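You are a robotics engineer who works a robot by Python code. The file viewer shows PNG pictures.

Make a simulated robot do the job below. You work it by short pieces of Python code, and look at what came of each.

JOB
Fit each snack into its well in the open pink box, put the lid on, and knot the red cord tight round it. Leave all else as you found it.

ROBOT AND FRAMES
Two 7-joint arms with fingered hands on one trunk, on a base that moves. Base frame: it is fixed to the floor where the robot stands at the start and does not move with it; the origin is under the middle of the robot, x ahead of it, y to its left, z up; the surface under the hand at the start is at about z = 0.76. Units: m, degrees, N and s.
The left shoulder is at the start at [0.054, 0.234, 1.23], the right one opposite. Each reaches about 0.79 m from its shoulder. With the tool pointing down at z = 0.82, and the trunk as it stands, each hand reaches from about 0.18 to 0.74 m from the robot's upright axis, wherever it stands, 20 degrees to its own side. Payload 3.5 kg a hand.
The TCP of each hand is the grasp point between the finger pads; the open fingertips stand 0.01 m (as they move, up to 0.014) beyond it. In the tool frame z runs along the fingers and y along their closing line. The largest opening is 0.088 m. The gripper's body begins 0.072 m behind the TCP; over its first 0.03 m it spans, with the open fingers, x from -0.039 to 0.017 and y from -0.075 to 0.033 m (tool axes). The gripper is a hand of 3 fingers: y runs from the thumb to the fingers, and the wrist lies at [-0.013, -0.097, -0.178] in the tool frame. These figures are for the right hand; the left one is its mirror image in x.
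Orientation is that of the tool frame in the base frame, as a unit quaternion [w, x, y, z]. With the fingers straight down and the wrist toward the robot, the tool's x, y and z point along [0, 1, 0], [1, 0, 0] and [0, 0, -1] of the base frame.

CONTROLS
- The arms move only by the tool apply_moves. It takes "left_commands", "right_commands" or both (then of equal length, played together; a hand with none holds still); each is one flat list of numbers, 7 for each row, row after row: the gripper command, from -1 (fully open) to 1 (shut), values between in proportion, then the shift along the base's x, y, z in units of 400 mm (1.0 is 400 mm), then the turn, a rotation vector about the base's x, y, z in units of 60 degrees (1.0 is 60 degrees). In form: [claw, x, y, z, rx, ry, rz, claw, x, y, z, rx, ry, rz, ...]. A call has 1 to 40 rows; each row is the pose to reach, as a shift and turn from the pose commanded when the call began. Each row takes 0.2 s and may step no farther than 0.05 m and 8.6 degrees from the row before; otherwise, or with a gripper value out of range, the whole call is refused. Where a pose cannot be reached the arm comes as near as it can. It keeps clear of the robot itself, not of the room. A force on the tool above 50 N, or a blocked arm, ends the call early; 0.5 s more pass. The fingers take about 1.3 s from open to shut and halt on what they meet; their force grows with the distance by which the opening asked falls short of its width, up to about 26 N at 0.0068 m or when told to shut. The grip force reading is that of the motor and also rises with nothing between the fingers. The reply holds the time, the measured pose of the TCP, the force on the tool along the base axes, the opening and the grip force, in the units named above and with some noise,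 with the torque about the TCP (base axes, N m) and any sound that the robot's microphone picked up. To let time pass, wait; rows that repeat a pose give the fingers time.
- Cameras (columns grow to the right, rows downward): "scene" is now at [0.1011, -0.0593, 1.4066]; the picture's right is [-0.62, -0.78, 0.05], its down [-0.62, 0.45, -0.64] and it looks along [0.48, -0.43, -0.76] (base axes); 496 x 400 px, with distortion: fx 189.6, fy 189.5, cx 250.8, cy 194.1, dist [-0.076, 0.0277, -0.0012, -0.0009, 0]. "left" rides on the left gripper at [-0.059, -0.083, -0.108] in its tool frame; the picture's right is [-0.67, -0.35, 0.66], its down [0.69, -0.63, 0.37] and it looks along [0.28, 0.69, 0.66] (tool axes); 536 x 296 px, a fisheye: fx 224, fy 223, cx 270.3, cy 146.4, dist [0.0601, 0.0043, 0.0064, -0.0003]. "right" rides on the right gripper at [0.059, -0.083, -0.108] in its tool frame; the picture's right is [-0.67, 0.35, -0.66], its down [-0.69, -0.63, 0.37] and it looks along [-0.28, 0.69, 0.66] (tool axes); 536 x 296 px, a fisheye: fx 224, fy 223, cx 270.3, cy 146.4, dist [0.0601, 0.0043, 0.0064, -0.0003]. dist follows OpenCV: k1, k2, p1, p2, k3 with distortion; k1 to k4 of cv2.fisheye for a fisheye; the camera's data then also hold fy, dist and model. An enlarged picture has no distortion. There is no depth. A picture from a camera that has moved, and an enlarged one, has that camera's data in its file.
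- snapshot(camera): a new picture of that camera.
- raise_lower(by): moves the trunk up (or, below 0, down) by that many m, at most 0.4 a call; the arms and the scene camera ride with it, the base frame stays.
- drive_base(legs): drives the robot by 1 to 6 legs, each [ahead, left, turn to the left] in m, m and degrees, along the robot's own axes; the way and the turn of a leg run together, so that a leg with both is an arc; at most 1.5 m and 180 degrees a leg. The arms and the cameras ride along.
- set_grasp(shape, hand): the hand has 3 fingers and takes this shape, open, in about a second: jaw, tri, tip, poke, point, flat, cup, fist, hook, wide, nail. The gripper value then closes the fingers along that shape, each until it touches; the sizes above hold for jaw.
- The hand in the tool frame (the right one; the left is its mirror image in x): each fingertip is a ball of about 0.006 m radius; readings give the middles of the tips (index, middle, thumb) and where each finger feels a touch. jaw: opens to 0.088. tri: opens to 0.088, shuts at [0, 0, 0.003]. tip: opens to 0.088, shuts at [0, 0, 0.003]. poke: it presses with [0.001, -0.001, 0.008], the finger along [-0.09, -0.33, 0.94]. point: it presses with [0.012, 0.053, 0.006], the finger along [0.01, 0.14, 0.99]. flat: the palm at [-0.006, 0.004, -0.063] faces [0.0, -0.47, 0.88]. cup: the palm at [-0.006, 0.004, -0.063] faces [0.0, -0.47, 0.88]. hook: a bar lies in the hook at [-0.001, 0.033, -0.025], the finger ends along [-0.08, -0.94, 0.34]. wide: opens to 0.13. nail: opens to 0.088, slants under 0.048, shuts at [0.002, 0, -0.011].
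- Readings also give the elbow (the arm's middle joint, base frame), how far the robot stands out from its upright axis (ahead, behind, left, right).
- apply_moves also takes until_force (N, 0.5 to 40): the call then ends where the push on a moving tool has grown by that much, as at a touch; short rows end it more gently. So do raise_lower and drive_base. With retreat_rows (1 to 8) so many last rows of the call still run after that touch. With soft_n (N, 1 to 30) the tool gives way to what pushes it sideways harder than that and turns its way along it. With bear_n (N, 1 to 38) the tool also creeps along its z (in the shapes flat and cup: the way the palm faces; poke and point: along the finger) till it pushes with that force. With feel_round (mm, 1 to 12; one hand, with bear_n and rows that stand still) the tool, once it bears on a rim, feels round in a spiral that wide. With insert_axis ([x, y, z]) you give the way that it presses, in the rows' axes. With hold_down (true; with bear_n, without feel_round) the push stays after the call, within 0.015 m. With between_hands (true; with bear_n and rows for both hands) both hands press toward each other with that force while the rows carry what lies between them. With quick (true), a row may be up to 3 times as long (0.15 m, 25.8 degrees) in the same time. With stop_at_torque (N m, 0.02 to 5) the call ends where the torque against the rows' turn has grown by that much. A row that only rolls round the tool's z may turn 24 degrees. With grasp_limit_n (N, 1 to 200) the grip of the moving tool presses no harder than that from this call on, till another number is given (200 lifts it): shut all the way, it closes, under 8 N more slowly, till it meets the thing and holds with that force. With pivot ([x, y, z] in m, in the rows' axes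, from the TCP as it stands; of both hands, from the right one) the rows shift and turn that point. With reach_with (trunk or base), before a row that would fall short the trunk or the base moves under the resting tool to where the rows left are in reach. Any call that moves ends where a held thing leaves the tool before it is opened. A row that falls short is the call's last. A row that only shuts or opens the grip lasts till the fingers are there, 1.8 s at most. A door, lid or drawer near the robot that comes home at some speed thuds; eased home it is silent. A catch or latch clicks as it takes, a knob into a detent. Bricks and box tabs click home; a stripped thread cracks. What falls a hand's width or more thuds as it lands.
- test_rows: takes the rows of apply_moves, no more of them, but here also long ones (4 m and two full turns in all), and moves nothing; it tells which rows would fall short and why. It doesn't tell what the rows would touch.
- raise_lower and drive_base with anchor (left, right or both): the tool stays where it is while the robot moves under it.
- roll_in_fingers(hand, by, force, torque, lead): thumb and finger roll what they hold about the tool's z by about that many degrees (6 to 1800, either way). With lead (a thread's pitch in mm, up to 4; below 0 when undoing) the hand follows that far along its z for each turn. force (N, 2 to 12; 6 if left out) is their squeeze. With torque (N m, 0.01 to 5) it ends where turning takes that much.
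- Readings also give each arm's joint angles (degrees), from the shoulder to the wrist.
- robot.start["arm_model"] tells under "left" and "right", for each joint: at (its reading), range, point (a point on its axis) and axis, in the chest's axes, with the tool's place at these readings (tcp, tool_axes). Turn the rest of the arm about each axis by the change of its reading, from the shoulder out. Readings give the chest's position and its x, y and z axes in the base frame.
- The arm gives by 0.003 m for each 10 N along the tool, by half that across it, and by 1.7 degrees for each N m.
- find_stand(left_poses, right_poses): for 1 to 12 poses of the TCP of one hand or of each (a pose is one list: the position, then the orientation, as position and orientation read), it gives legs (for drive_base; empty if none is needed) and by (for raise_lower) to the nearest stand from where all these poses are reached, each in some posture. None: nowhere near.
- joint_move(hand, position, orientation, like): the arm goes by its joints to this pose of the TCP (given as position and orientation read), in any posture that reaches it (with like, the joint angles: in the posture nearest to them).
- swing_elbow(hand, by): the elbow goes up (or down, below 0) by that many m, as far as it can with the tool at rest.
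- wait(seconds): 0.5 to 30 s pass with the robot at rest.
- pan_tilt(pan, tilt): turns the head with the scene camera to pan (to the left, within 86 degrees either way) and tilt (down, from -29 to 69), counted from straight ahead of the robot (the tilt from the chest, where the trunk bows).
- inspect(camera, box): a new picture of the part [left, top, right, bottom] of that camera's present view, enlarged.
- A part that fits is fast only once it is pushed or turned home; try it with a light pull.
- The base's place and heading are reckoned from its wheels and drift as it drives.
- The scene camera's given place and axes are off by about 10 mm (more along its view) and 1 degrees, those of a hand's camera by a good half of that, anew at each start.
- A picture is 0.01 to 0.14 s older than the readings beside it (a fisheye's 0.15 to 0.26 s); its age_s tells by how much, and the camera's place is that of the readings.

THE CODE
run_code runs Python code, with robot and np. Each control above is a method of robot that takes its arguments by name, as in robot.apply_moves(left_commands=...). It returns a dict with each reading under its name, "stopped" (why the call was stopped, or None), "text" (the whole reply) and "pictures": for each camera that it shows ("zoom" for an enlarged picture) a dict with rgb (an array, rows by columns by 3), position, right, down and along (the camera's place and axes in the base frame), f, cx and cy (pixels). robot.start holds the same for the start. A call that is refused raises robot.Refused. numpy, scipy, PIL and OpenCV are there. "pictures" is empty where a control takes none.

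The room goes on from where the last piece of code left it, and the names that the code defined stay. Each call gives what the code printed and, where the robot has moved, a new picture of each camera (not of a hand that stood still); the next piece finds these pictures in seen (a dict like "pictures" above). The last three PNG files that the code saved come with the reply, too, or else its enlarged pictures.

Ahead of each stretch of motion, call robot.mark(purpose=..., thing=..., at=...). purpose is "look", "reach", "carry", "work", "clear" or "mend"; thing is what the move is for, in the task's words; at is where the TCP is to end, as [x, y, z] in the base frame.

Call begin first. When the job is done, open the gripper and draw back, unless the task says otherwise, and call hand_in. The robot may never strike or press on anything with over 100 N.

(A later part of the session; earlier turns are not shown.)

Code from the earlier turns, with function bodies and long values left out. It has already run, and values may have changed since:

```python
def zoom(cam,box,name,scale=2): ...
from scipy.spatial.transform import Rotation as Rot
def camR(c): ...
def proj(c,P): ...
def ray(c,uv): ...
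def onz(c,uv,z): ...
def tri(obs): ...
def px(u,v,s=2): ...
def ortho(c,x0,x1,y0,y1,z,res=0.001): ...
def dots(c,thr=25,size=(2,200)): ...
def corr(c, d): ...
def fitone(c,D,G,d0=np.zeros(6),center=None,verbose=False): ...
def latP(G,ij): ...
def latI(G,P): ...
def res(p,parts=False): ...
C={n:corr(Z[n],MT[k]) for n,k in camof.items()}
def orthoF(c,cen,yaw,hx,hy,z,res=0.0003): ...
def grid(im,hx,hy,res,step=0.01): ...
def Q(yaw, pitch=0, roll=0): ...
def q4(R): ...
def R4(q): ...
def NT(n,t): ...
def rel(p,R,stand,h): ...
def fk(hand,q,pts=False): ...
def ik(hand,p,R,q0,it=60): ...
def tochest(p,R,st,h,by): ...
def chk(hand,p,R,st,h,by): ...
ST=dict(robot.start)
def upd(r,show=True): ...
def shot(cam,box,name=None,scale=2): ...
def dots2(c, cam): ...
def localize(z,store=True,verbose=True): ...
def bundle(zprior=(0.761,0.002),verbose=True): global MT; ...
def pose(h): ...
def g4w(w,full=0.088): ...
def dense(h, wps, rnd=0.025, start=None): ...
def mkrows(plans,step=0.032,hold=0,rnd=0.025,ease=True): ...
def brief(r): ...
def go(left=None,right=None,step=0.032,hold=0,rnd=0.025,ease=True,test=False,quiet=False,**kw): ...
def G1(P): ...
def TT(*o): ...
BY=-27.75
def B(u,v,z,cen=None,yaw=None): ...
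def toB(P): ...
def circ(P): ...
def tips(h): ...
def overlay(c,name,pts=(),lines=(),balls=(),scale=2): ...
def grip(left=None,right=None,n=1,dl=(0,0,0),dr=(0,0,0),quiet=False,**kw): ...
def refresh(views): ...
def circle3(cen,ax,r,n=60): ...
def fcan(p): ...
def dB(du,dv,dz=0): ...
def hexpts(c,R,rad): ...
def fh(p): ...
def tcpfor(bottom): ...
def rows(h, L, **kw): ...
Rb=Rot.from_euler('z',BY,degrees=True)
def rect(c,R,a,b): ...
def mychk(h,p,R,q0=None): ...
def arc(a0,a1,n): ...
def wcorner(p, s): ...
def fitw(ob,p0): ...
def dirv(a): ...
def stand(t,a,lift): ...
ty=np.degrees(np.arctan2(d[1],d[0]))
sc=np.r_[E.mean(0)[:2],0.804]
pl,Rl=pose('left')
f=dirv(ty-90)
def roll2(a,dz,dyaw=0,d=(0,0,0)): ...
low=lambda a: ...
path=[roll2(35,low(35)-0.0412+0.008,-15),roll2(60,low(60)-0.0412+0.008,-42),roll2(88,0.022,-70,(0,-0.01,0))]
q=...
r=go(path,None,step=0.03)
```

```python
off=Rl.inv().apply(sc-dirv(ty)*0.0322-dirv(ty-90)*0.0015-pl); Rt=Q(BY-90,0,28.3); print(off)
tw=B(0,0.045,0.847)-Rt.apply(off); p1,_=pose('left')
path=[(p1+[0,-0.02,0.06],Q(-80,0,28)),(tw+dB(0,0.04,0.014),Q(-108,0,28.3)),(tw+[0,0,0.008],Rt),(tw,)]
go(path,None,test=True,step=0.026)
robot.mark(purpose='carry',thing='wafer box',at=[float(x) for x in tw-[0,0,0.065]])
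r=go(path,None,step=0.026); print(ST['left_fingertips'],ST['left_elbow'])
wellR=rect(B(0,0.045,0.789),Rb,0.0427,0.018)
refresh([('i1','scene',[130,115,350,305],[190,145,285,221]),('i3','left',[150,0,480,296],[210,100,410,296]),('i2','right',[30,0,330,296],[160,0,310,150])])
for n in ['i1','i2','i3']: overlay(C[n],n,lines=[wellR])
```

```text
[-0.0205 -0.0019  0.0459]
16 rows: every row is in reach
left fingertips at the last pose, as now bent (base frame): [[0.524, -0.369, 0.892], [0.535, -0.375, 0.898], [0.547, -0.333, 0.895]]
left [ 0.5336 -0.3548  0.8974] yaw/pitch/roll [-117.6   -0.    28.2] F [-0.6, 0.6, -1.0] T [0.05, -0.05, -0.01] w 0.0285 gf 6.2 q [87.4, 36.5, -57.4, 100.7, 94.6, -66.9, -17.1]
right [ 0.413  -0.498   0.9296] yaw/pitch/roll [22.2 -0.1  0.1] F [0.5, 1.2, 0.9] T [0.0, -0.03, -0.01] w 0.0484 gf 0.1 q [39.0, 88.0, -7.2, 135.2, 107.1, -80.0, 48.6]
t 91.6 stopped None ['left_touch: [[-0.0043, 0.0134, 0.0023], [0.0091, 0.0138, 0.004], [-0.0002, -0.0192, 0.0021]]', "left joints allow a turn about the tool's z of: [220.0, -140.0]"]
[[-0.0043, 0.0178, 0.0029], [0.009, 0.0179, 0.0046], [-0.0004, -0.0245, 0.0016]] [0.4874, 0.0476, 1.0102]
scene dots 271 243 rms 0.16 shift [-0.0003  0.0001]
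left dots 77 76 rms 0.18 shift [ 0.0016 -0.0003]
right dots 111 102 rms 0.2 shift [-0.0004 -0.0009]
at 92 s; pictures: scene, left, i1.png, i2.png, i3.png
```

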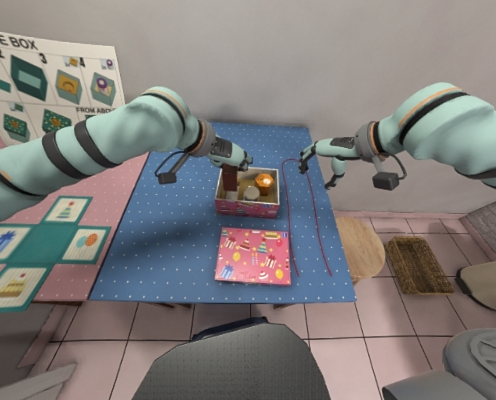

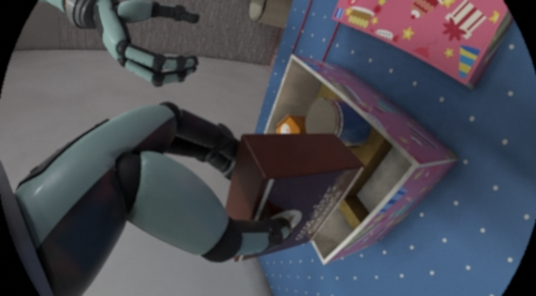

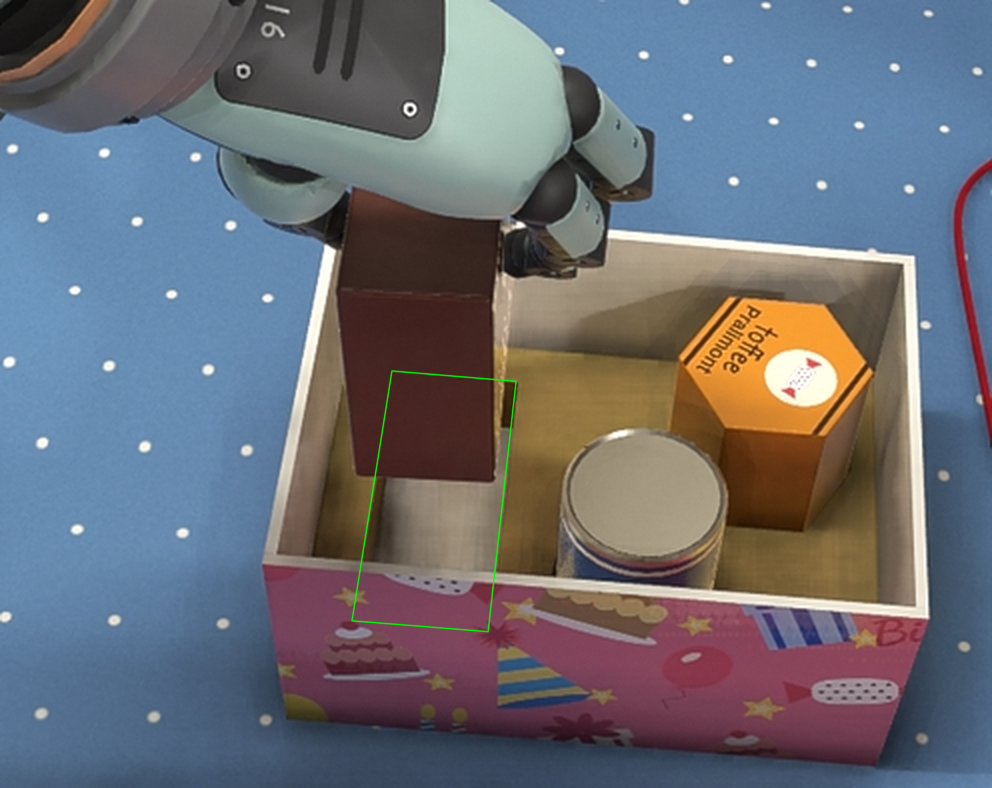

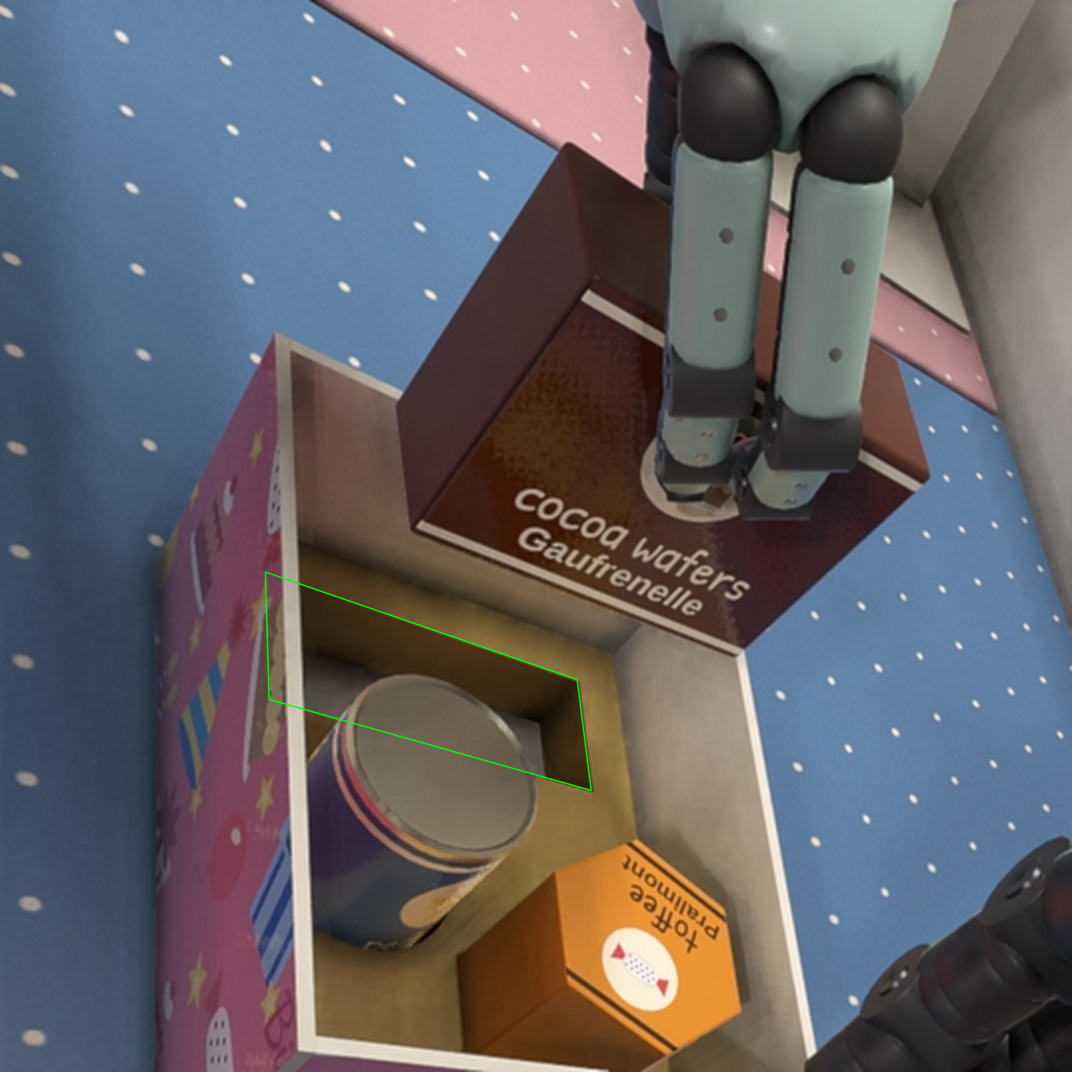

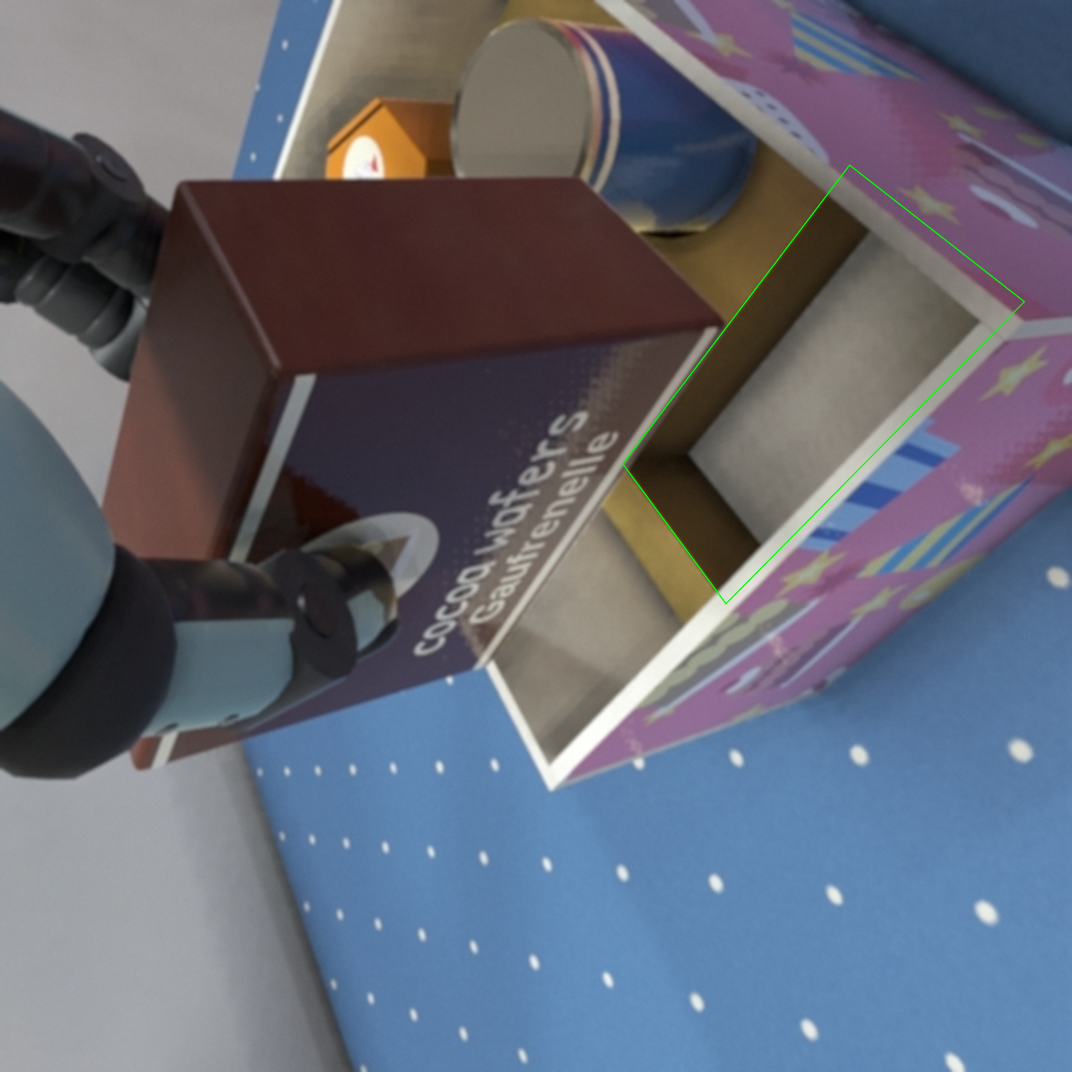

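```python
ob=[('i1',(-1,1,1),337,289),('i1',(-1,-1,1),494,296),('i1',(-1,1,0),357,476),('i1',(-1,-1,0),496,483),
('i2',(-1,1,1),566,141),('i2',(-1,-1,1),594,277),('i2',(-1,1,0),396,405),('i2',(-1,-1,0),413,532),('i2',(1,-1,0),740,659),('i2',(1,-1,1),931,474),('i2',(1,1,1),897,360),
('i3',(-1,-1,1),181,181),('i3',(-1,1,1),281,376),('i3',(-1,-1,0),581,176),('i3',(-1,1,0),724,325),('i3',(1,1,0),487,665),('i3',(1,1,1),137,772)]
pw=fitw(ob,np.r_[B(0,0.045,0.847),0,0,np.radians(BY)]); print(toB(pw[:3]),BY)
```

```text
res mm 0.49 1.42 bottom [ 0.5396 -0.356   0.8508] ypr [-26.2531   0.7757  -1.0942]
[[0.0027 0.044  0.8508]] -27.75
at 92 s; pictures: none, as the robot has not moved
```

```python
pl,Rl=pose('left'); dR=Rb*Rot.from_rotvec(pw[3:]).inv()
tf=lambda b: b+dR.apply(pl-pw[:3])
r=go([(tf(B(0,0.045,0.835)),dR*Rl),(tf(B(0,0.045,0.794)),)],None,step=0.018)
refresh([('i1','scene',[130,115,350,305],[190,145,285,221]),('i3','left',[150,0,480,296],[210,100,410,296]),('i2','right',[30,0,330,296],[160,0,310,150])])
p2,R2_=pose('left'); pred=np.r_[p2+(R2_*Rl.inv()).apply(pw[:3]-pl),(R2_*Rl.inv()*Rot.from_rotvec(pw[3:])).as_rotvec()]; print(toB(pred[:3]))
def wlines(p): return [np.array([wcorner(p,(a,b,z)) for a,b in [(1,1),(1,-1),(-1,-1),(-1,1),(1,1)]]) for z in (0,1)]
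for n in ['i1','i2','i3']: overlay(C[n],n,lines=wlines(np.r_[B(0,0.045,0.794),0,0,np.radians(BY)]))
```

```text
left [ 0.5309 -0.3518  0.8386] yaw/pitch/roll [-119.1   -0.7   28.9] F [0.8, -0.2, -0.8] T [-0.01, -0.01, -0.03] w 0.0285 gf 6.4 q [80.9, 34.9, -59.7, 100.3, 87.9, -62.9, -22.1]
right [ 0.413  -0.498   0.9296] yaw/pitch/roll [22.2 -0.1  0.1] F [-0.9, 0.3, 0.1] T [0.01, -0.01, -0.02] w 0.0484 gf 0.1 q [39.0, 88.0, -7.2, 135.2, 107.2, -80.0, 48.6]
t 92.8 stopped None ['left_touch: [[-0.0041, 0.0139, 0.0032], [0.0095, 0.0139, 0.0045], [0.0007, -0.0188, 0.0016]]', "left joints allow a turn about the tool's z of: [220.0, -120.0]"]
scene dots 274 249 rms 0.16 shift [-0.0003  0.    ]
left dots 58 58 rms 0.24 shift [ 0.0033 -0.0053]
right dots 114 102 rms 0.2 shift [-0.0003 -0.0009]
[[-0.0005  0.0458  0.7921]]
at 93 s; pictures: scene, left, i1.png, i2.png, i3.png
```

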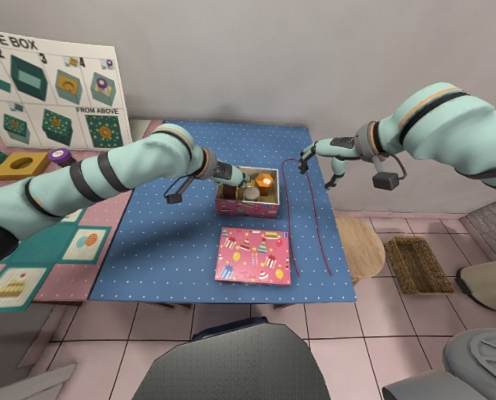

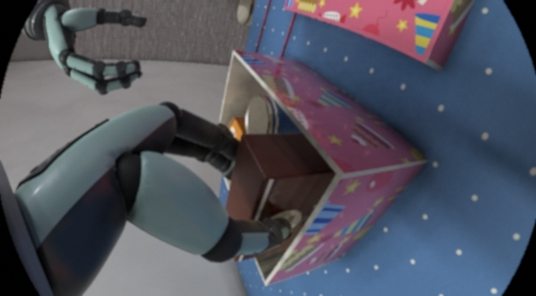

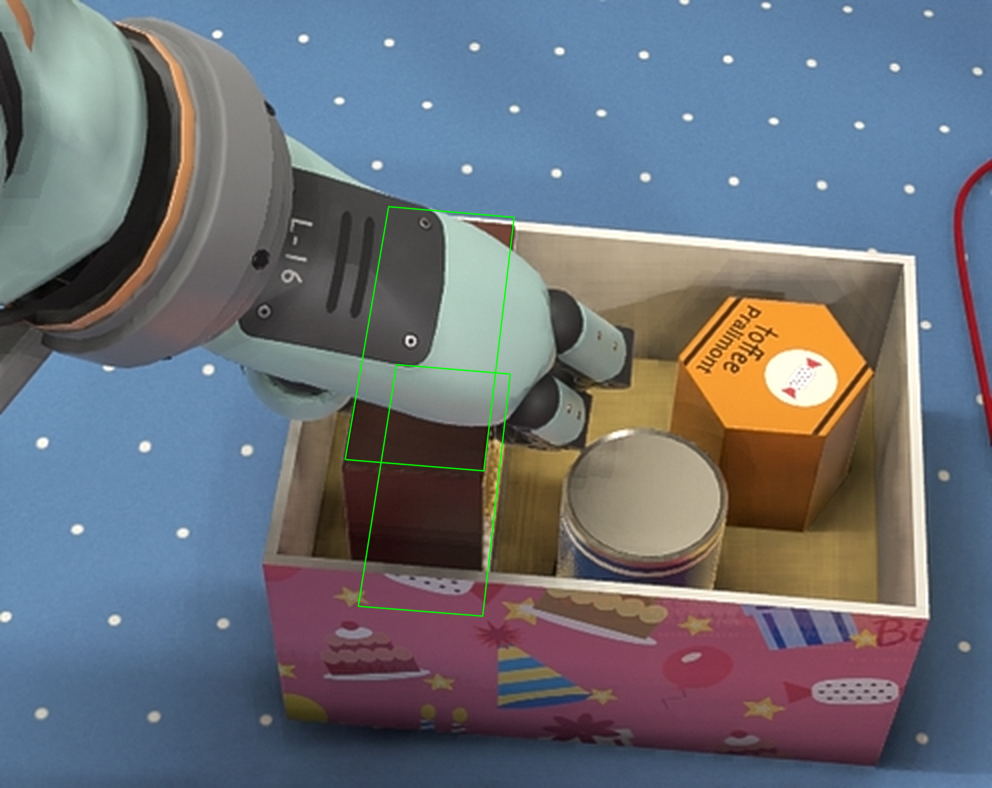

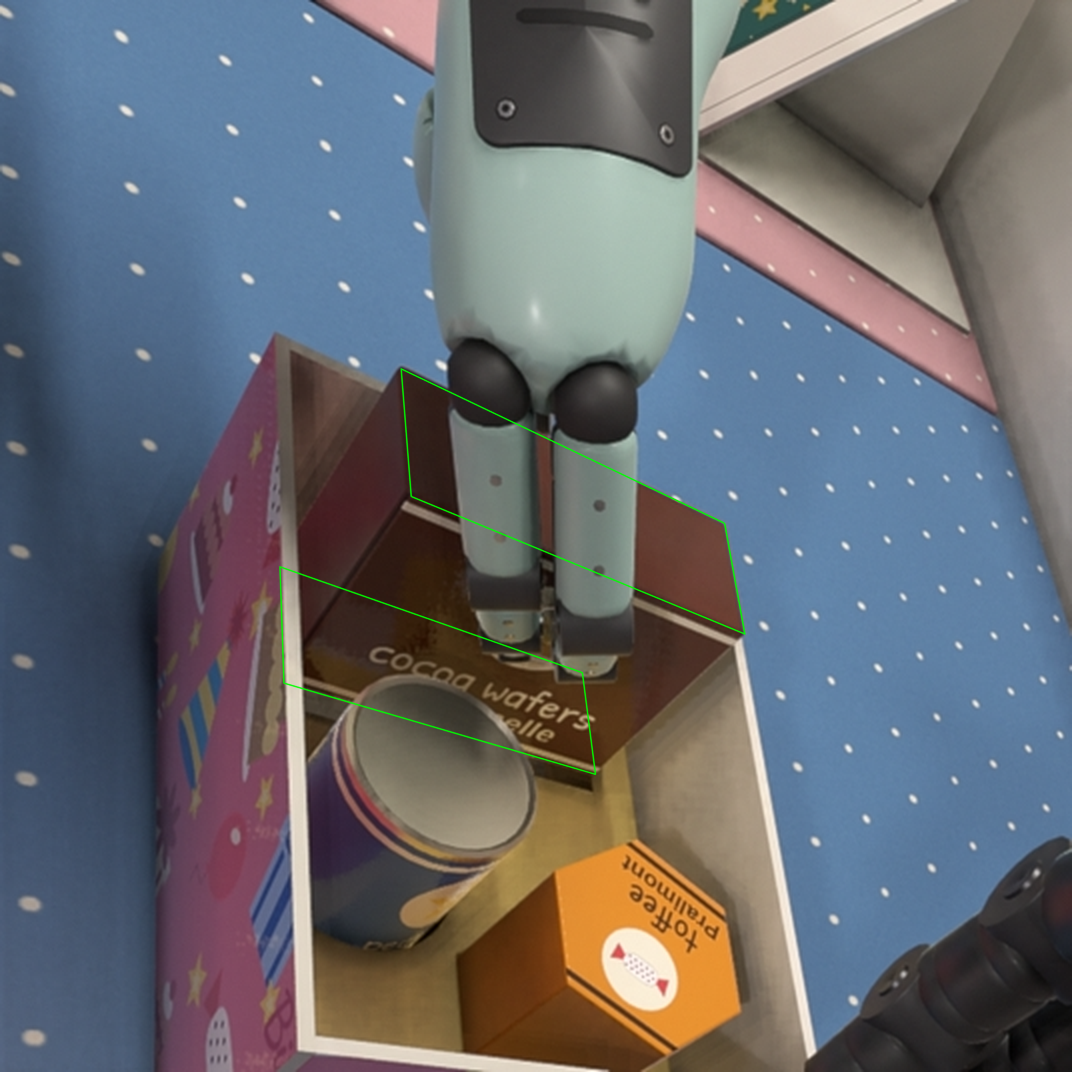

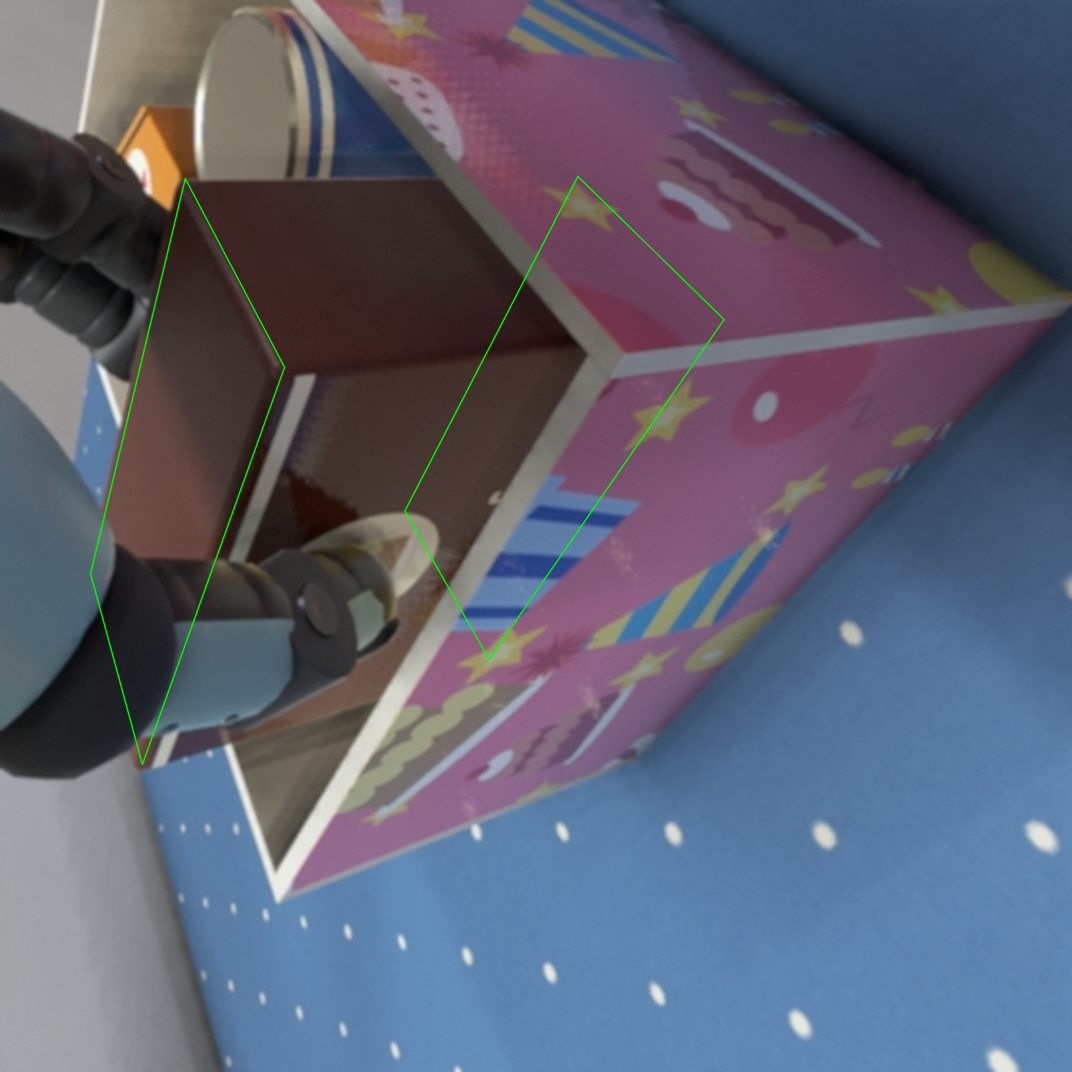

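```python
d=dB(0.0005,-0.0005)
r=rows('left',[(None,d+[0,0,-z],(0,0,0)) for z in (0.001,0.004,0.007,0.010,0.013,0.015)],until_force=2.5)
refresh([('i2','right',[30,0,330,296],[160,0,310,150])]); overlay(C['i2'],'i2',lines=[wellR]); overlay(shot('left',[210,100,410,296]),'i3')
```

```text
left [ 0.5317 -0.3534  0.829 ] yaw/pitch/roll [-119.1   -1.1   28.9] F [-0.3, -0.7, -0.4] T [0.05, 0.03, 0.02] w 0.0283 gf 6.5 q [80.0, 34.4, -60.1, 99.7, 86.7, -62.2, -22.9]
right [ 0.413  -0.4981  0.9295] yaw/pitch/roll [22.2 -0.1  0.1] F [0.5, -0.4, 0.7] T [-0.01, 0.01, 0.01] w 0.0484 gf 0.1 q [39.1, 88.0, -7.3, 135.2, 107.1, -80.0, 48.6]
t 94.5 stopped stopped in row 6 (left hand): the force on the tool changed by as much as was asked; the commanded pose now lies on the row's line, as far along as the tool got ['left_touch: [[-0.0038, 0.0146, 0.0028], [0.0097, 0.0148, 0.0029], [-0.0004, -0.0206, 0.0019]]', "left joints allow a turn about the tool's z of: [230.0, -120.0]", "stopped in row 6 (left hand): the force on the tool changed by as much as was asked; the commanded pose now lies on the row's line, as far along as the tool got"]
right dots 105 98 rms 0.2 shift [-0.0002 -0.0009]
at 95 s; pictures: scene, left, i2.png, i3.png
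```

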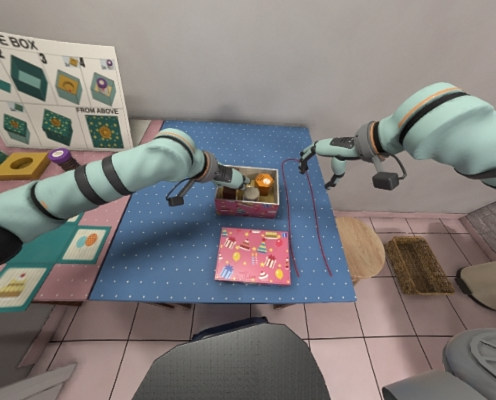

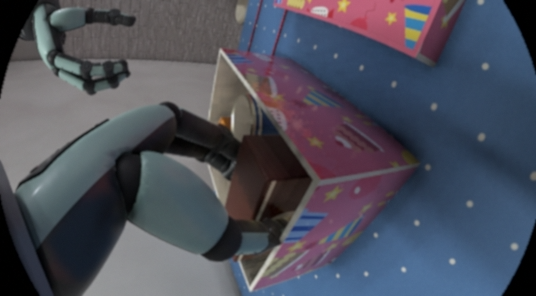

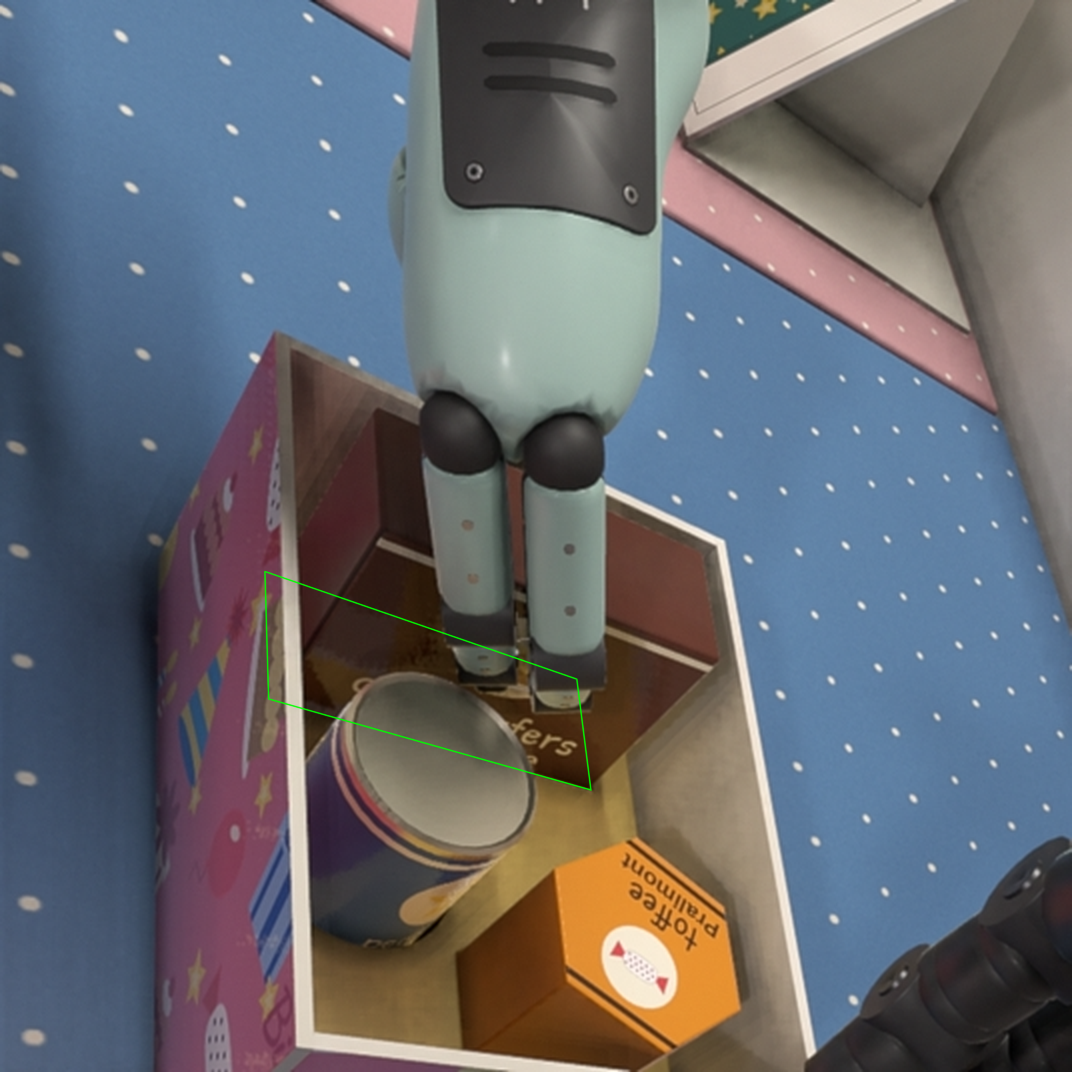

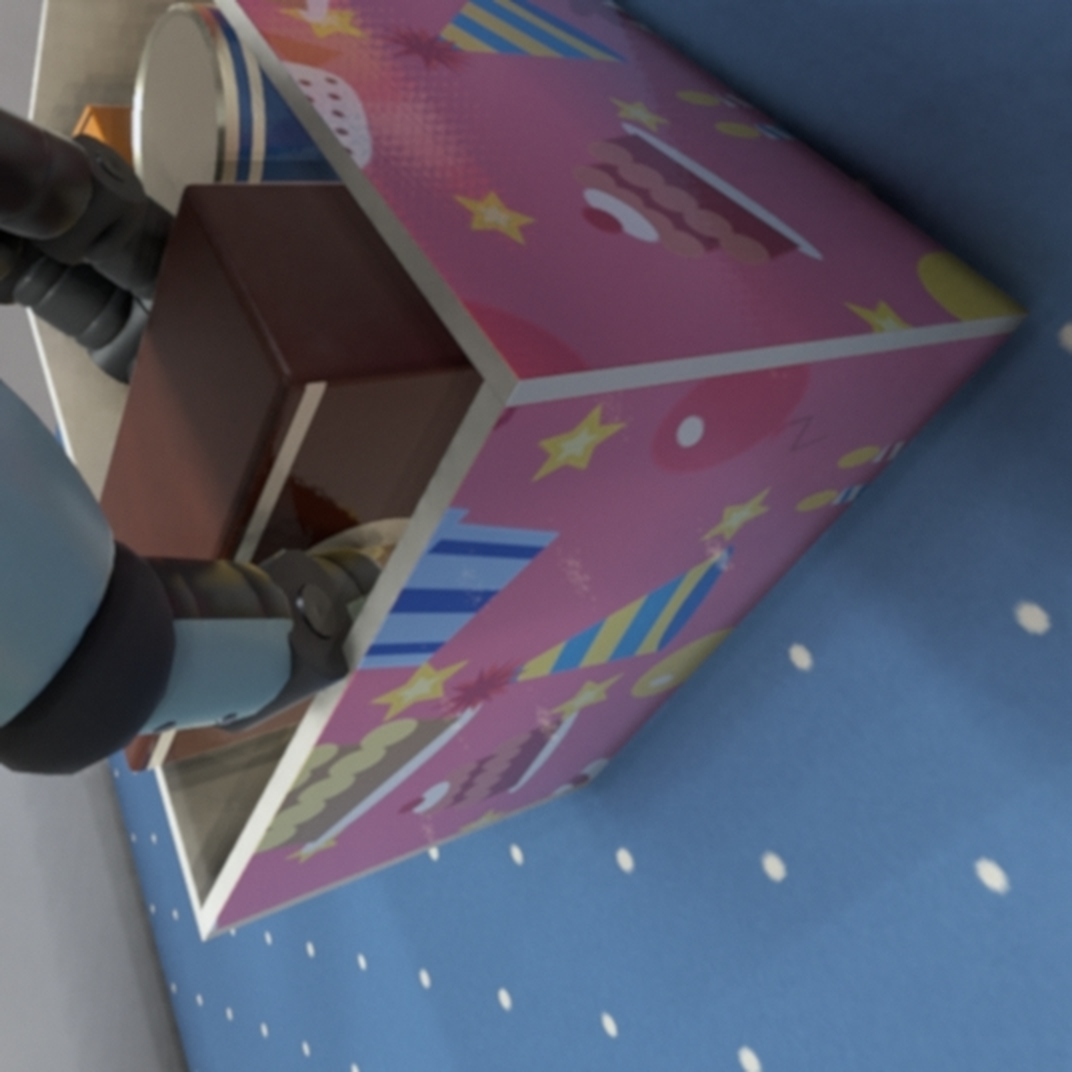

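```python
robot.mark(purpose='clear',thing='wafer box',at=[float(x) for x in B(-0.03,0.13,0.92)])
g=g4w(0.039,0.13)
r=rows('left',[(g,dB(0,-0.001),(0,0,0)),(g,dB(0,-0.002),(0,0,0)),(g,dB(0,-0.002),(0,0,0)),(g,dB(0,-0.002),(0,0,0))])
pl,_=pose('left')
r=go([(pl+dB(-0.005,0,0.045),),(B(-0.04,0.14,0.90),Q(BY-75,0,8))],None,step=0.028)
refresh([('i1','scene',[130,115,350,305],[205,150,290,218]),('i2','right',[30,0,330,296],[150,20,300,190])])
for n in ['i1','i2']: overlay(C[n],n,lines=[wlines(np.r_[B(0,0.045,0.766),0,0,np.radians(BY)])[1],rect(B(0,0,0.8383),Rb,0.0586,0.08)])
```

```text
left [ 0.531  -0.3546  0.8308] yaw/pitch/roll [-119.1   -0.8   28.9] F [1.3, -0.7, 2.7] T [-0.05, 0.08, 0.02] w 0.0365 gf 0.0 q [80.1, 34.2, -60.1, 99.7, 86.7, -62.1, -22.7]
right [ 0.4129 -0.4981  0.9295] yaw/pitch/roll [22.2 -0.1  0.1] F [0.5, -0.8, 0.0] T [-0.01, 0.0, 0.05] w 0.0484 gf 0.0 q [39.0, 88.0, -7.2, 135.2, 107.1, -80.0, 48.6]
t 95.8 stopped None ['left_mean force: [0.61, -0.4, 1.32]', 'left_touch: [[-0.0072, 0.0343, -0.0078], -, [-0.0009, -0.0365, -0.0065]]', 'right_mean force: [-0.26, 0.41, -0.01]', "left joints allow a turn about the tool's z of: [230.0, -120.0]"]
left [ 0.5465 -0.2515  0.8973] yaw/pitch/roll [-103.1   -0.1    8. ] F [-0.7, 0.2, 0.1] T [0.03, -0.03, 0.01] w 0.0401 gf 0.1 q [86.8, 51.4, -57.1, 103.2, 115.2, -73.8, -5.9]
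right [ 0.4131 -0.4978  0.9295] yaw/pitch/roll [22.2 -0.1  0.1] F [0.3, -1.0, -0.3] T [-0.02, 0.02, -0.01] w 0.0484 gf 0.0 q [39.0, 88.0, -7.2, 135.1, 107.1, -80.0, 48.5]
t 98.1 stopped None ["left joints allow a turn about the tool's z of: [80.0, -120.0]"]
scene dots 306 283 rms 0.15 shift [-0.0004 -0.    ]
right dots 105 97 rms 0.2 shift [-0.0004 -0.0007]
at 98 s; pictures: scene, left, i1.png, i2.png
```

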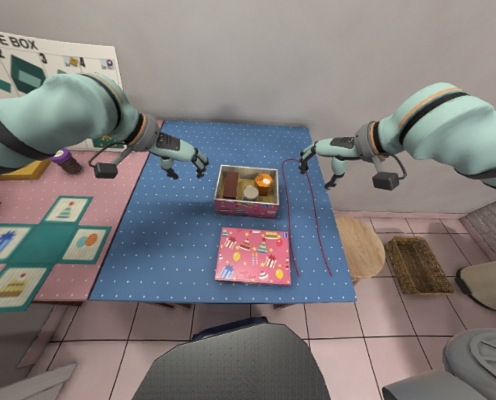

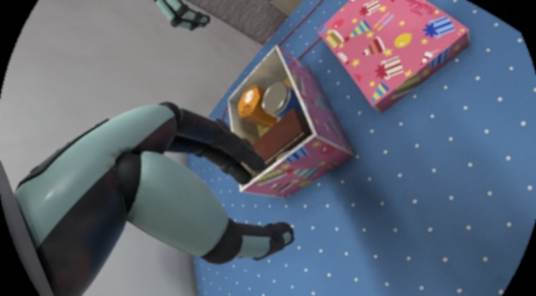

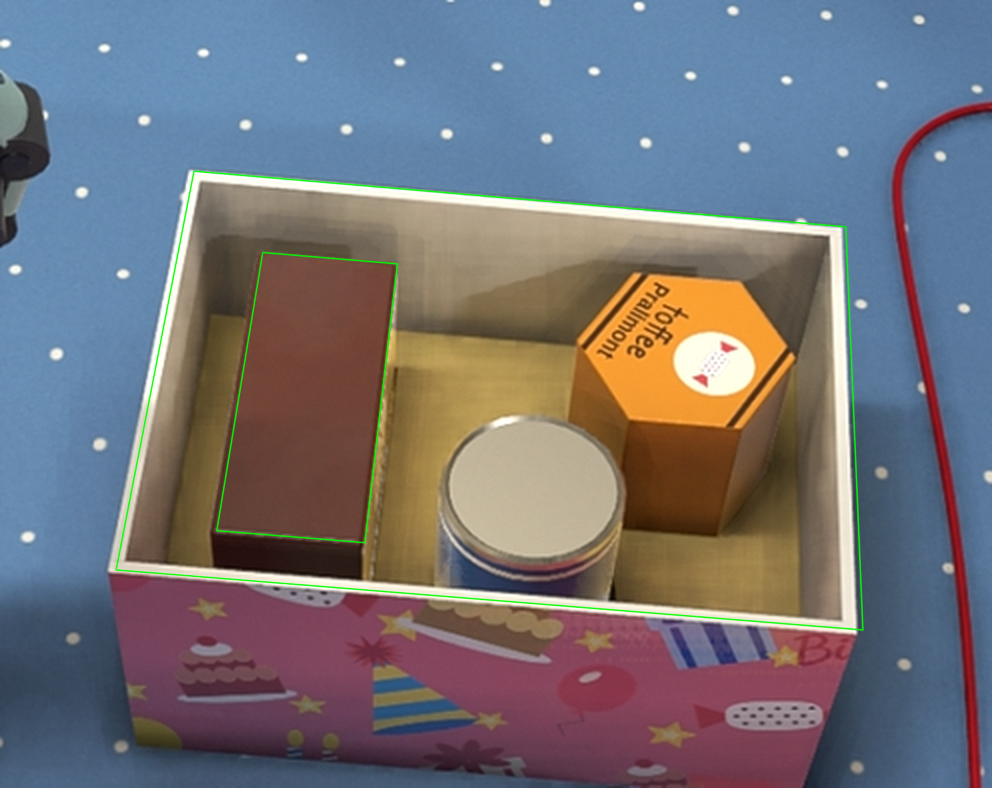

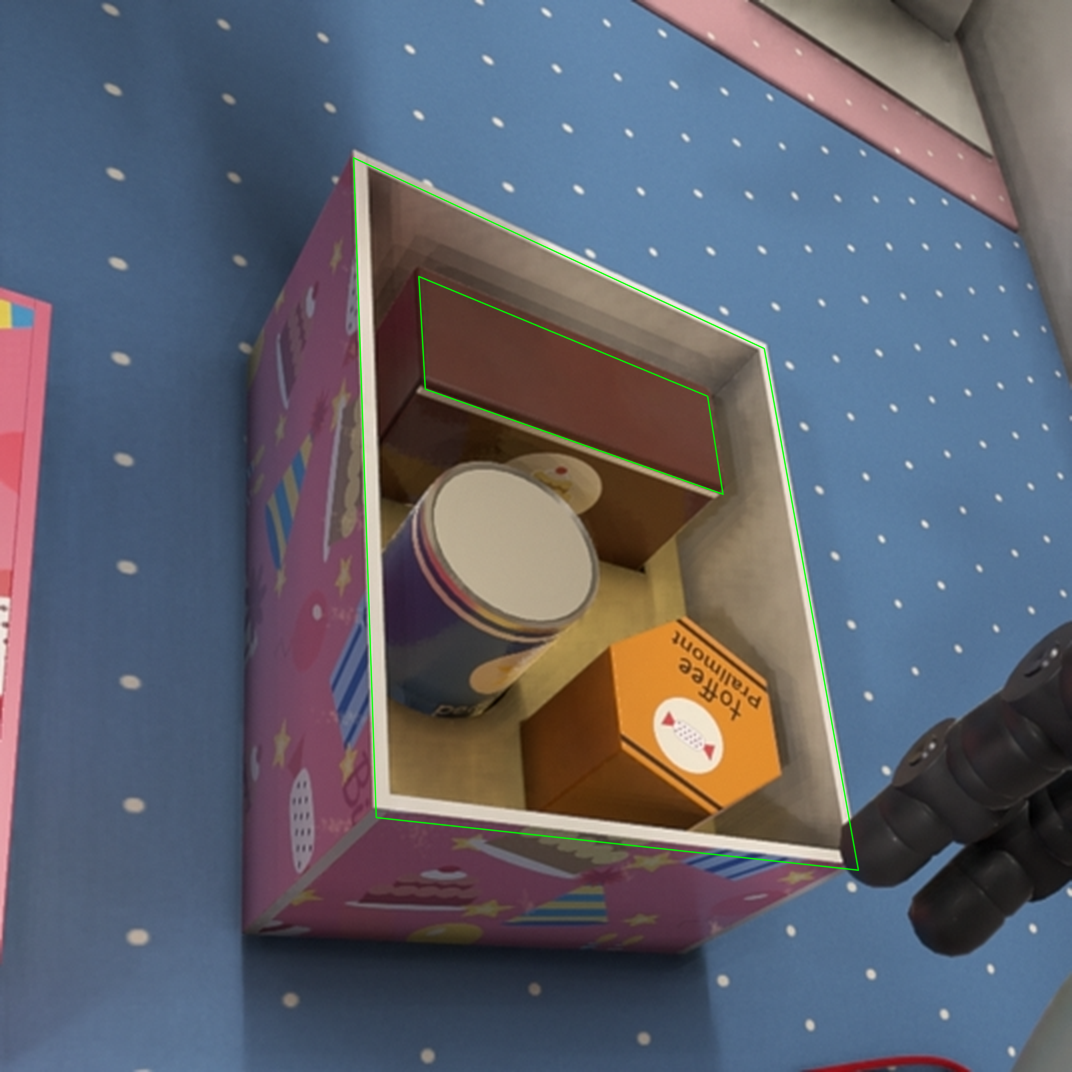

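```python
refresh([('i1','scene',[130,115,350,305],[205,215,305,295]),('i3','left',[150,0,480,296],[300,0,480,130]),('i2','right',[30,0,330,296],[0,30,160,200])])
for n in ['i1','i2','i3']: overlay(C[n],n)
lc=np.array([0.3545,-0.3379,0.776])
for by in (0,0.07,0.14):
  for roll in (30,45):
    out=[]
    for h,sg in (('left',1),('right',-1)):
        for cen in (lc,B(0,0,0.86),B(0,0,0.79)):
            CH=np.array(ST['chest position'])+np.r_[-0.056*by/0.15*dirv(-11.8)[:2],by]; CA=Rot.from_euler('ZY',[-11.8,15.3-11*by/0.15],degrees=True)
            p=cen+dB(0,sg*0.09); R=Q(BY,0,-sg*roll)
            q,e=ik(h,CA.inv().apply(p-CH),CA.inv()*R,[40,50,-40,120,50,-90,120],150); out.append((h[0],q.round(0).astype(int).tolist(),round(e,3)))
    print(by,roll); [print('   ',o) for o in out]
```

```text
scene dots 303 284 rms 0.15 shift [-0.0004 -0.    ]
left dots 130 129 rms 0.23 shift [ 0.0007 -0.0012]
right dots 103 96 rms 0.2 shift [-0.0004 -0.0007]
0 30
    ('l', [45, 39, -54, 137, 48, -87, 105], np.float64(0.0))
    ('l', [68, 36, -44, 106, 72, -79, 87], np.float64(0.0))
    ('l', [63, 35, -49, 102, 63, -68, 83], np.float64(0.0))
    ('r', [-13, 33, 0, 140, 59, -64, 60], np.float64(0.071))
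    ('r', [36, 72, -22, 135, 67, -79, 113], np.float64(0.0))
    ('r', [31, 68, -29, 131, 52, -70, 110], np.float64(0.0))
0 45
    ('l', [37, 44, -50, 134, 44, -61, 97], np.float64(0.0))
    ('l', [62, 39, -42, 105, 74, -61, 81], np.float64(0.0))
    ('l', [58, 38, -48, 100, 68, -49, 74], np.float64(0.0))
    ('r', [-22, 34, 0, 140, 62, -43, 51], np.float64(0.044))
    ('r', [24, 74, -16, 134, 58, -54, 110], np.float64(0.0))
    ('r', [20, 68, -24, 128, 44, -46, 107], np.float64(0.0))
0.07 30
    ('l', [37, 38, -60, 123, 37, -68, 96], np.float64(0.0))
    ('l', [61, 33, -52, 95, 65, -63, 78], np.float64(0.0))
    ('l', [58, 31, -58, 88, 58, -51, 73], np.float64(0.0))
    ('r', [-21, -4, 0, 140, 42, -80, 40], np.float64(0.007))
    ('r', [31, 65, -33, 125, 53, -68, 107], np.float64(0.0))
    ('r', [27, 60, -39, 117, 41, -59, 105], np.float64(0.0))
0.07 45
    ('l', [32, 42, -57, 119, 37, -44, 89], np.float64(0.0))
    ('l', [58, 36, -52, 93, 72, -45, 68], np.float64(0.0))
    ('l', [57, 35, -61, 84, 71, -31, 61], np.float64(0.0))
    ('r', [-10, 62, -32, 137, 1, -39, 120], np.float64(0.0))
    ('r', [22, 66, -29, 122, 46, -45, 104], np.float64(0.0))
    ('r', [20, 60, -35, 114, 35, -36, 102], np.float64(0.0))
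0.14 30
    ('l', [33, 35, -66, 107, 29, -51, 90], np.float64(0.0))
    ('l', [57, 28, -61, 80, 63, -46, 68], np.float64(0.0))
    ('l', [57, 25, -70, 68, 61, -32, 62], np.float64(0.0))
    ('r', [2, 57, -49, 126, 5, -55, 119], np.float64(0.0))
    ('r', [28, 57, -42, 111, 42, -57, 102], np.float64(0.0))
    ('r', [26, 52, -47, 101, 32, -46, 100], np.float64(0.0))
0.14 45
    ('l', [31, 38, -66, 102, 31, -27, 84], np.float64(0.0))
    ('l', [58, 32, -66, 75, 82, -27, 50], np.float64(0.0))
    ('l', [57, 26, -75, 61, 106, -16, 21], np.float64(0.0))
    ('r', [-8, 54, -40, 120, -6, -29, 118], np.float64(0.0))
    ('r', [22, 58, -40, 108, 38, -34, 99], np.float64(0.0))
    ('r', [21, 52, -45, 96, 27, -23, 98], np.float64(0.0))
at 98 s; pictures: i1.png, i2.png, i3.png
```

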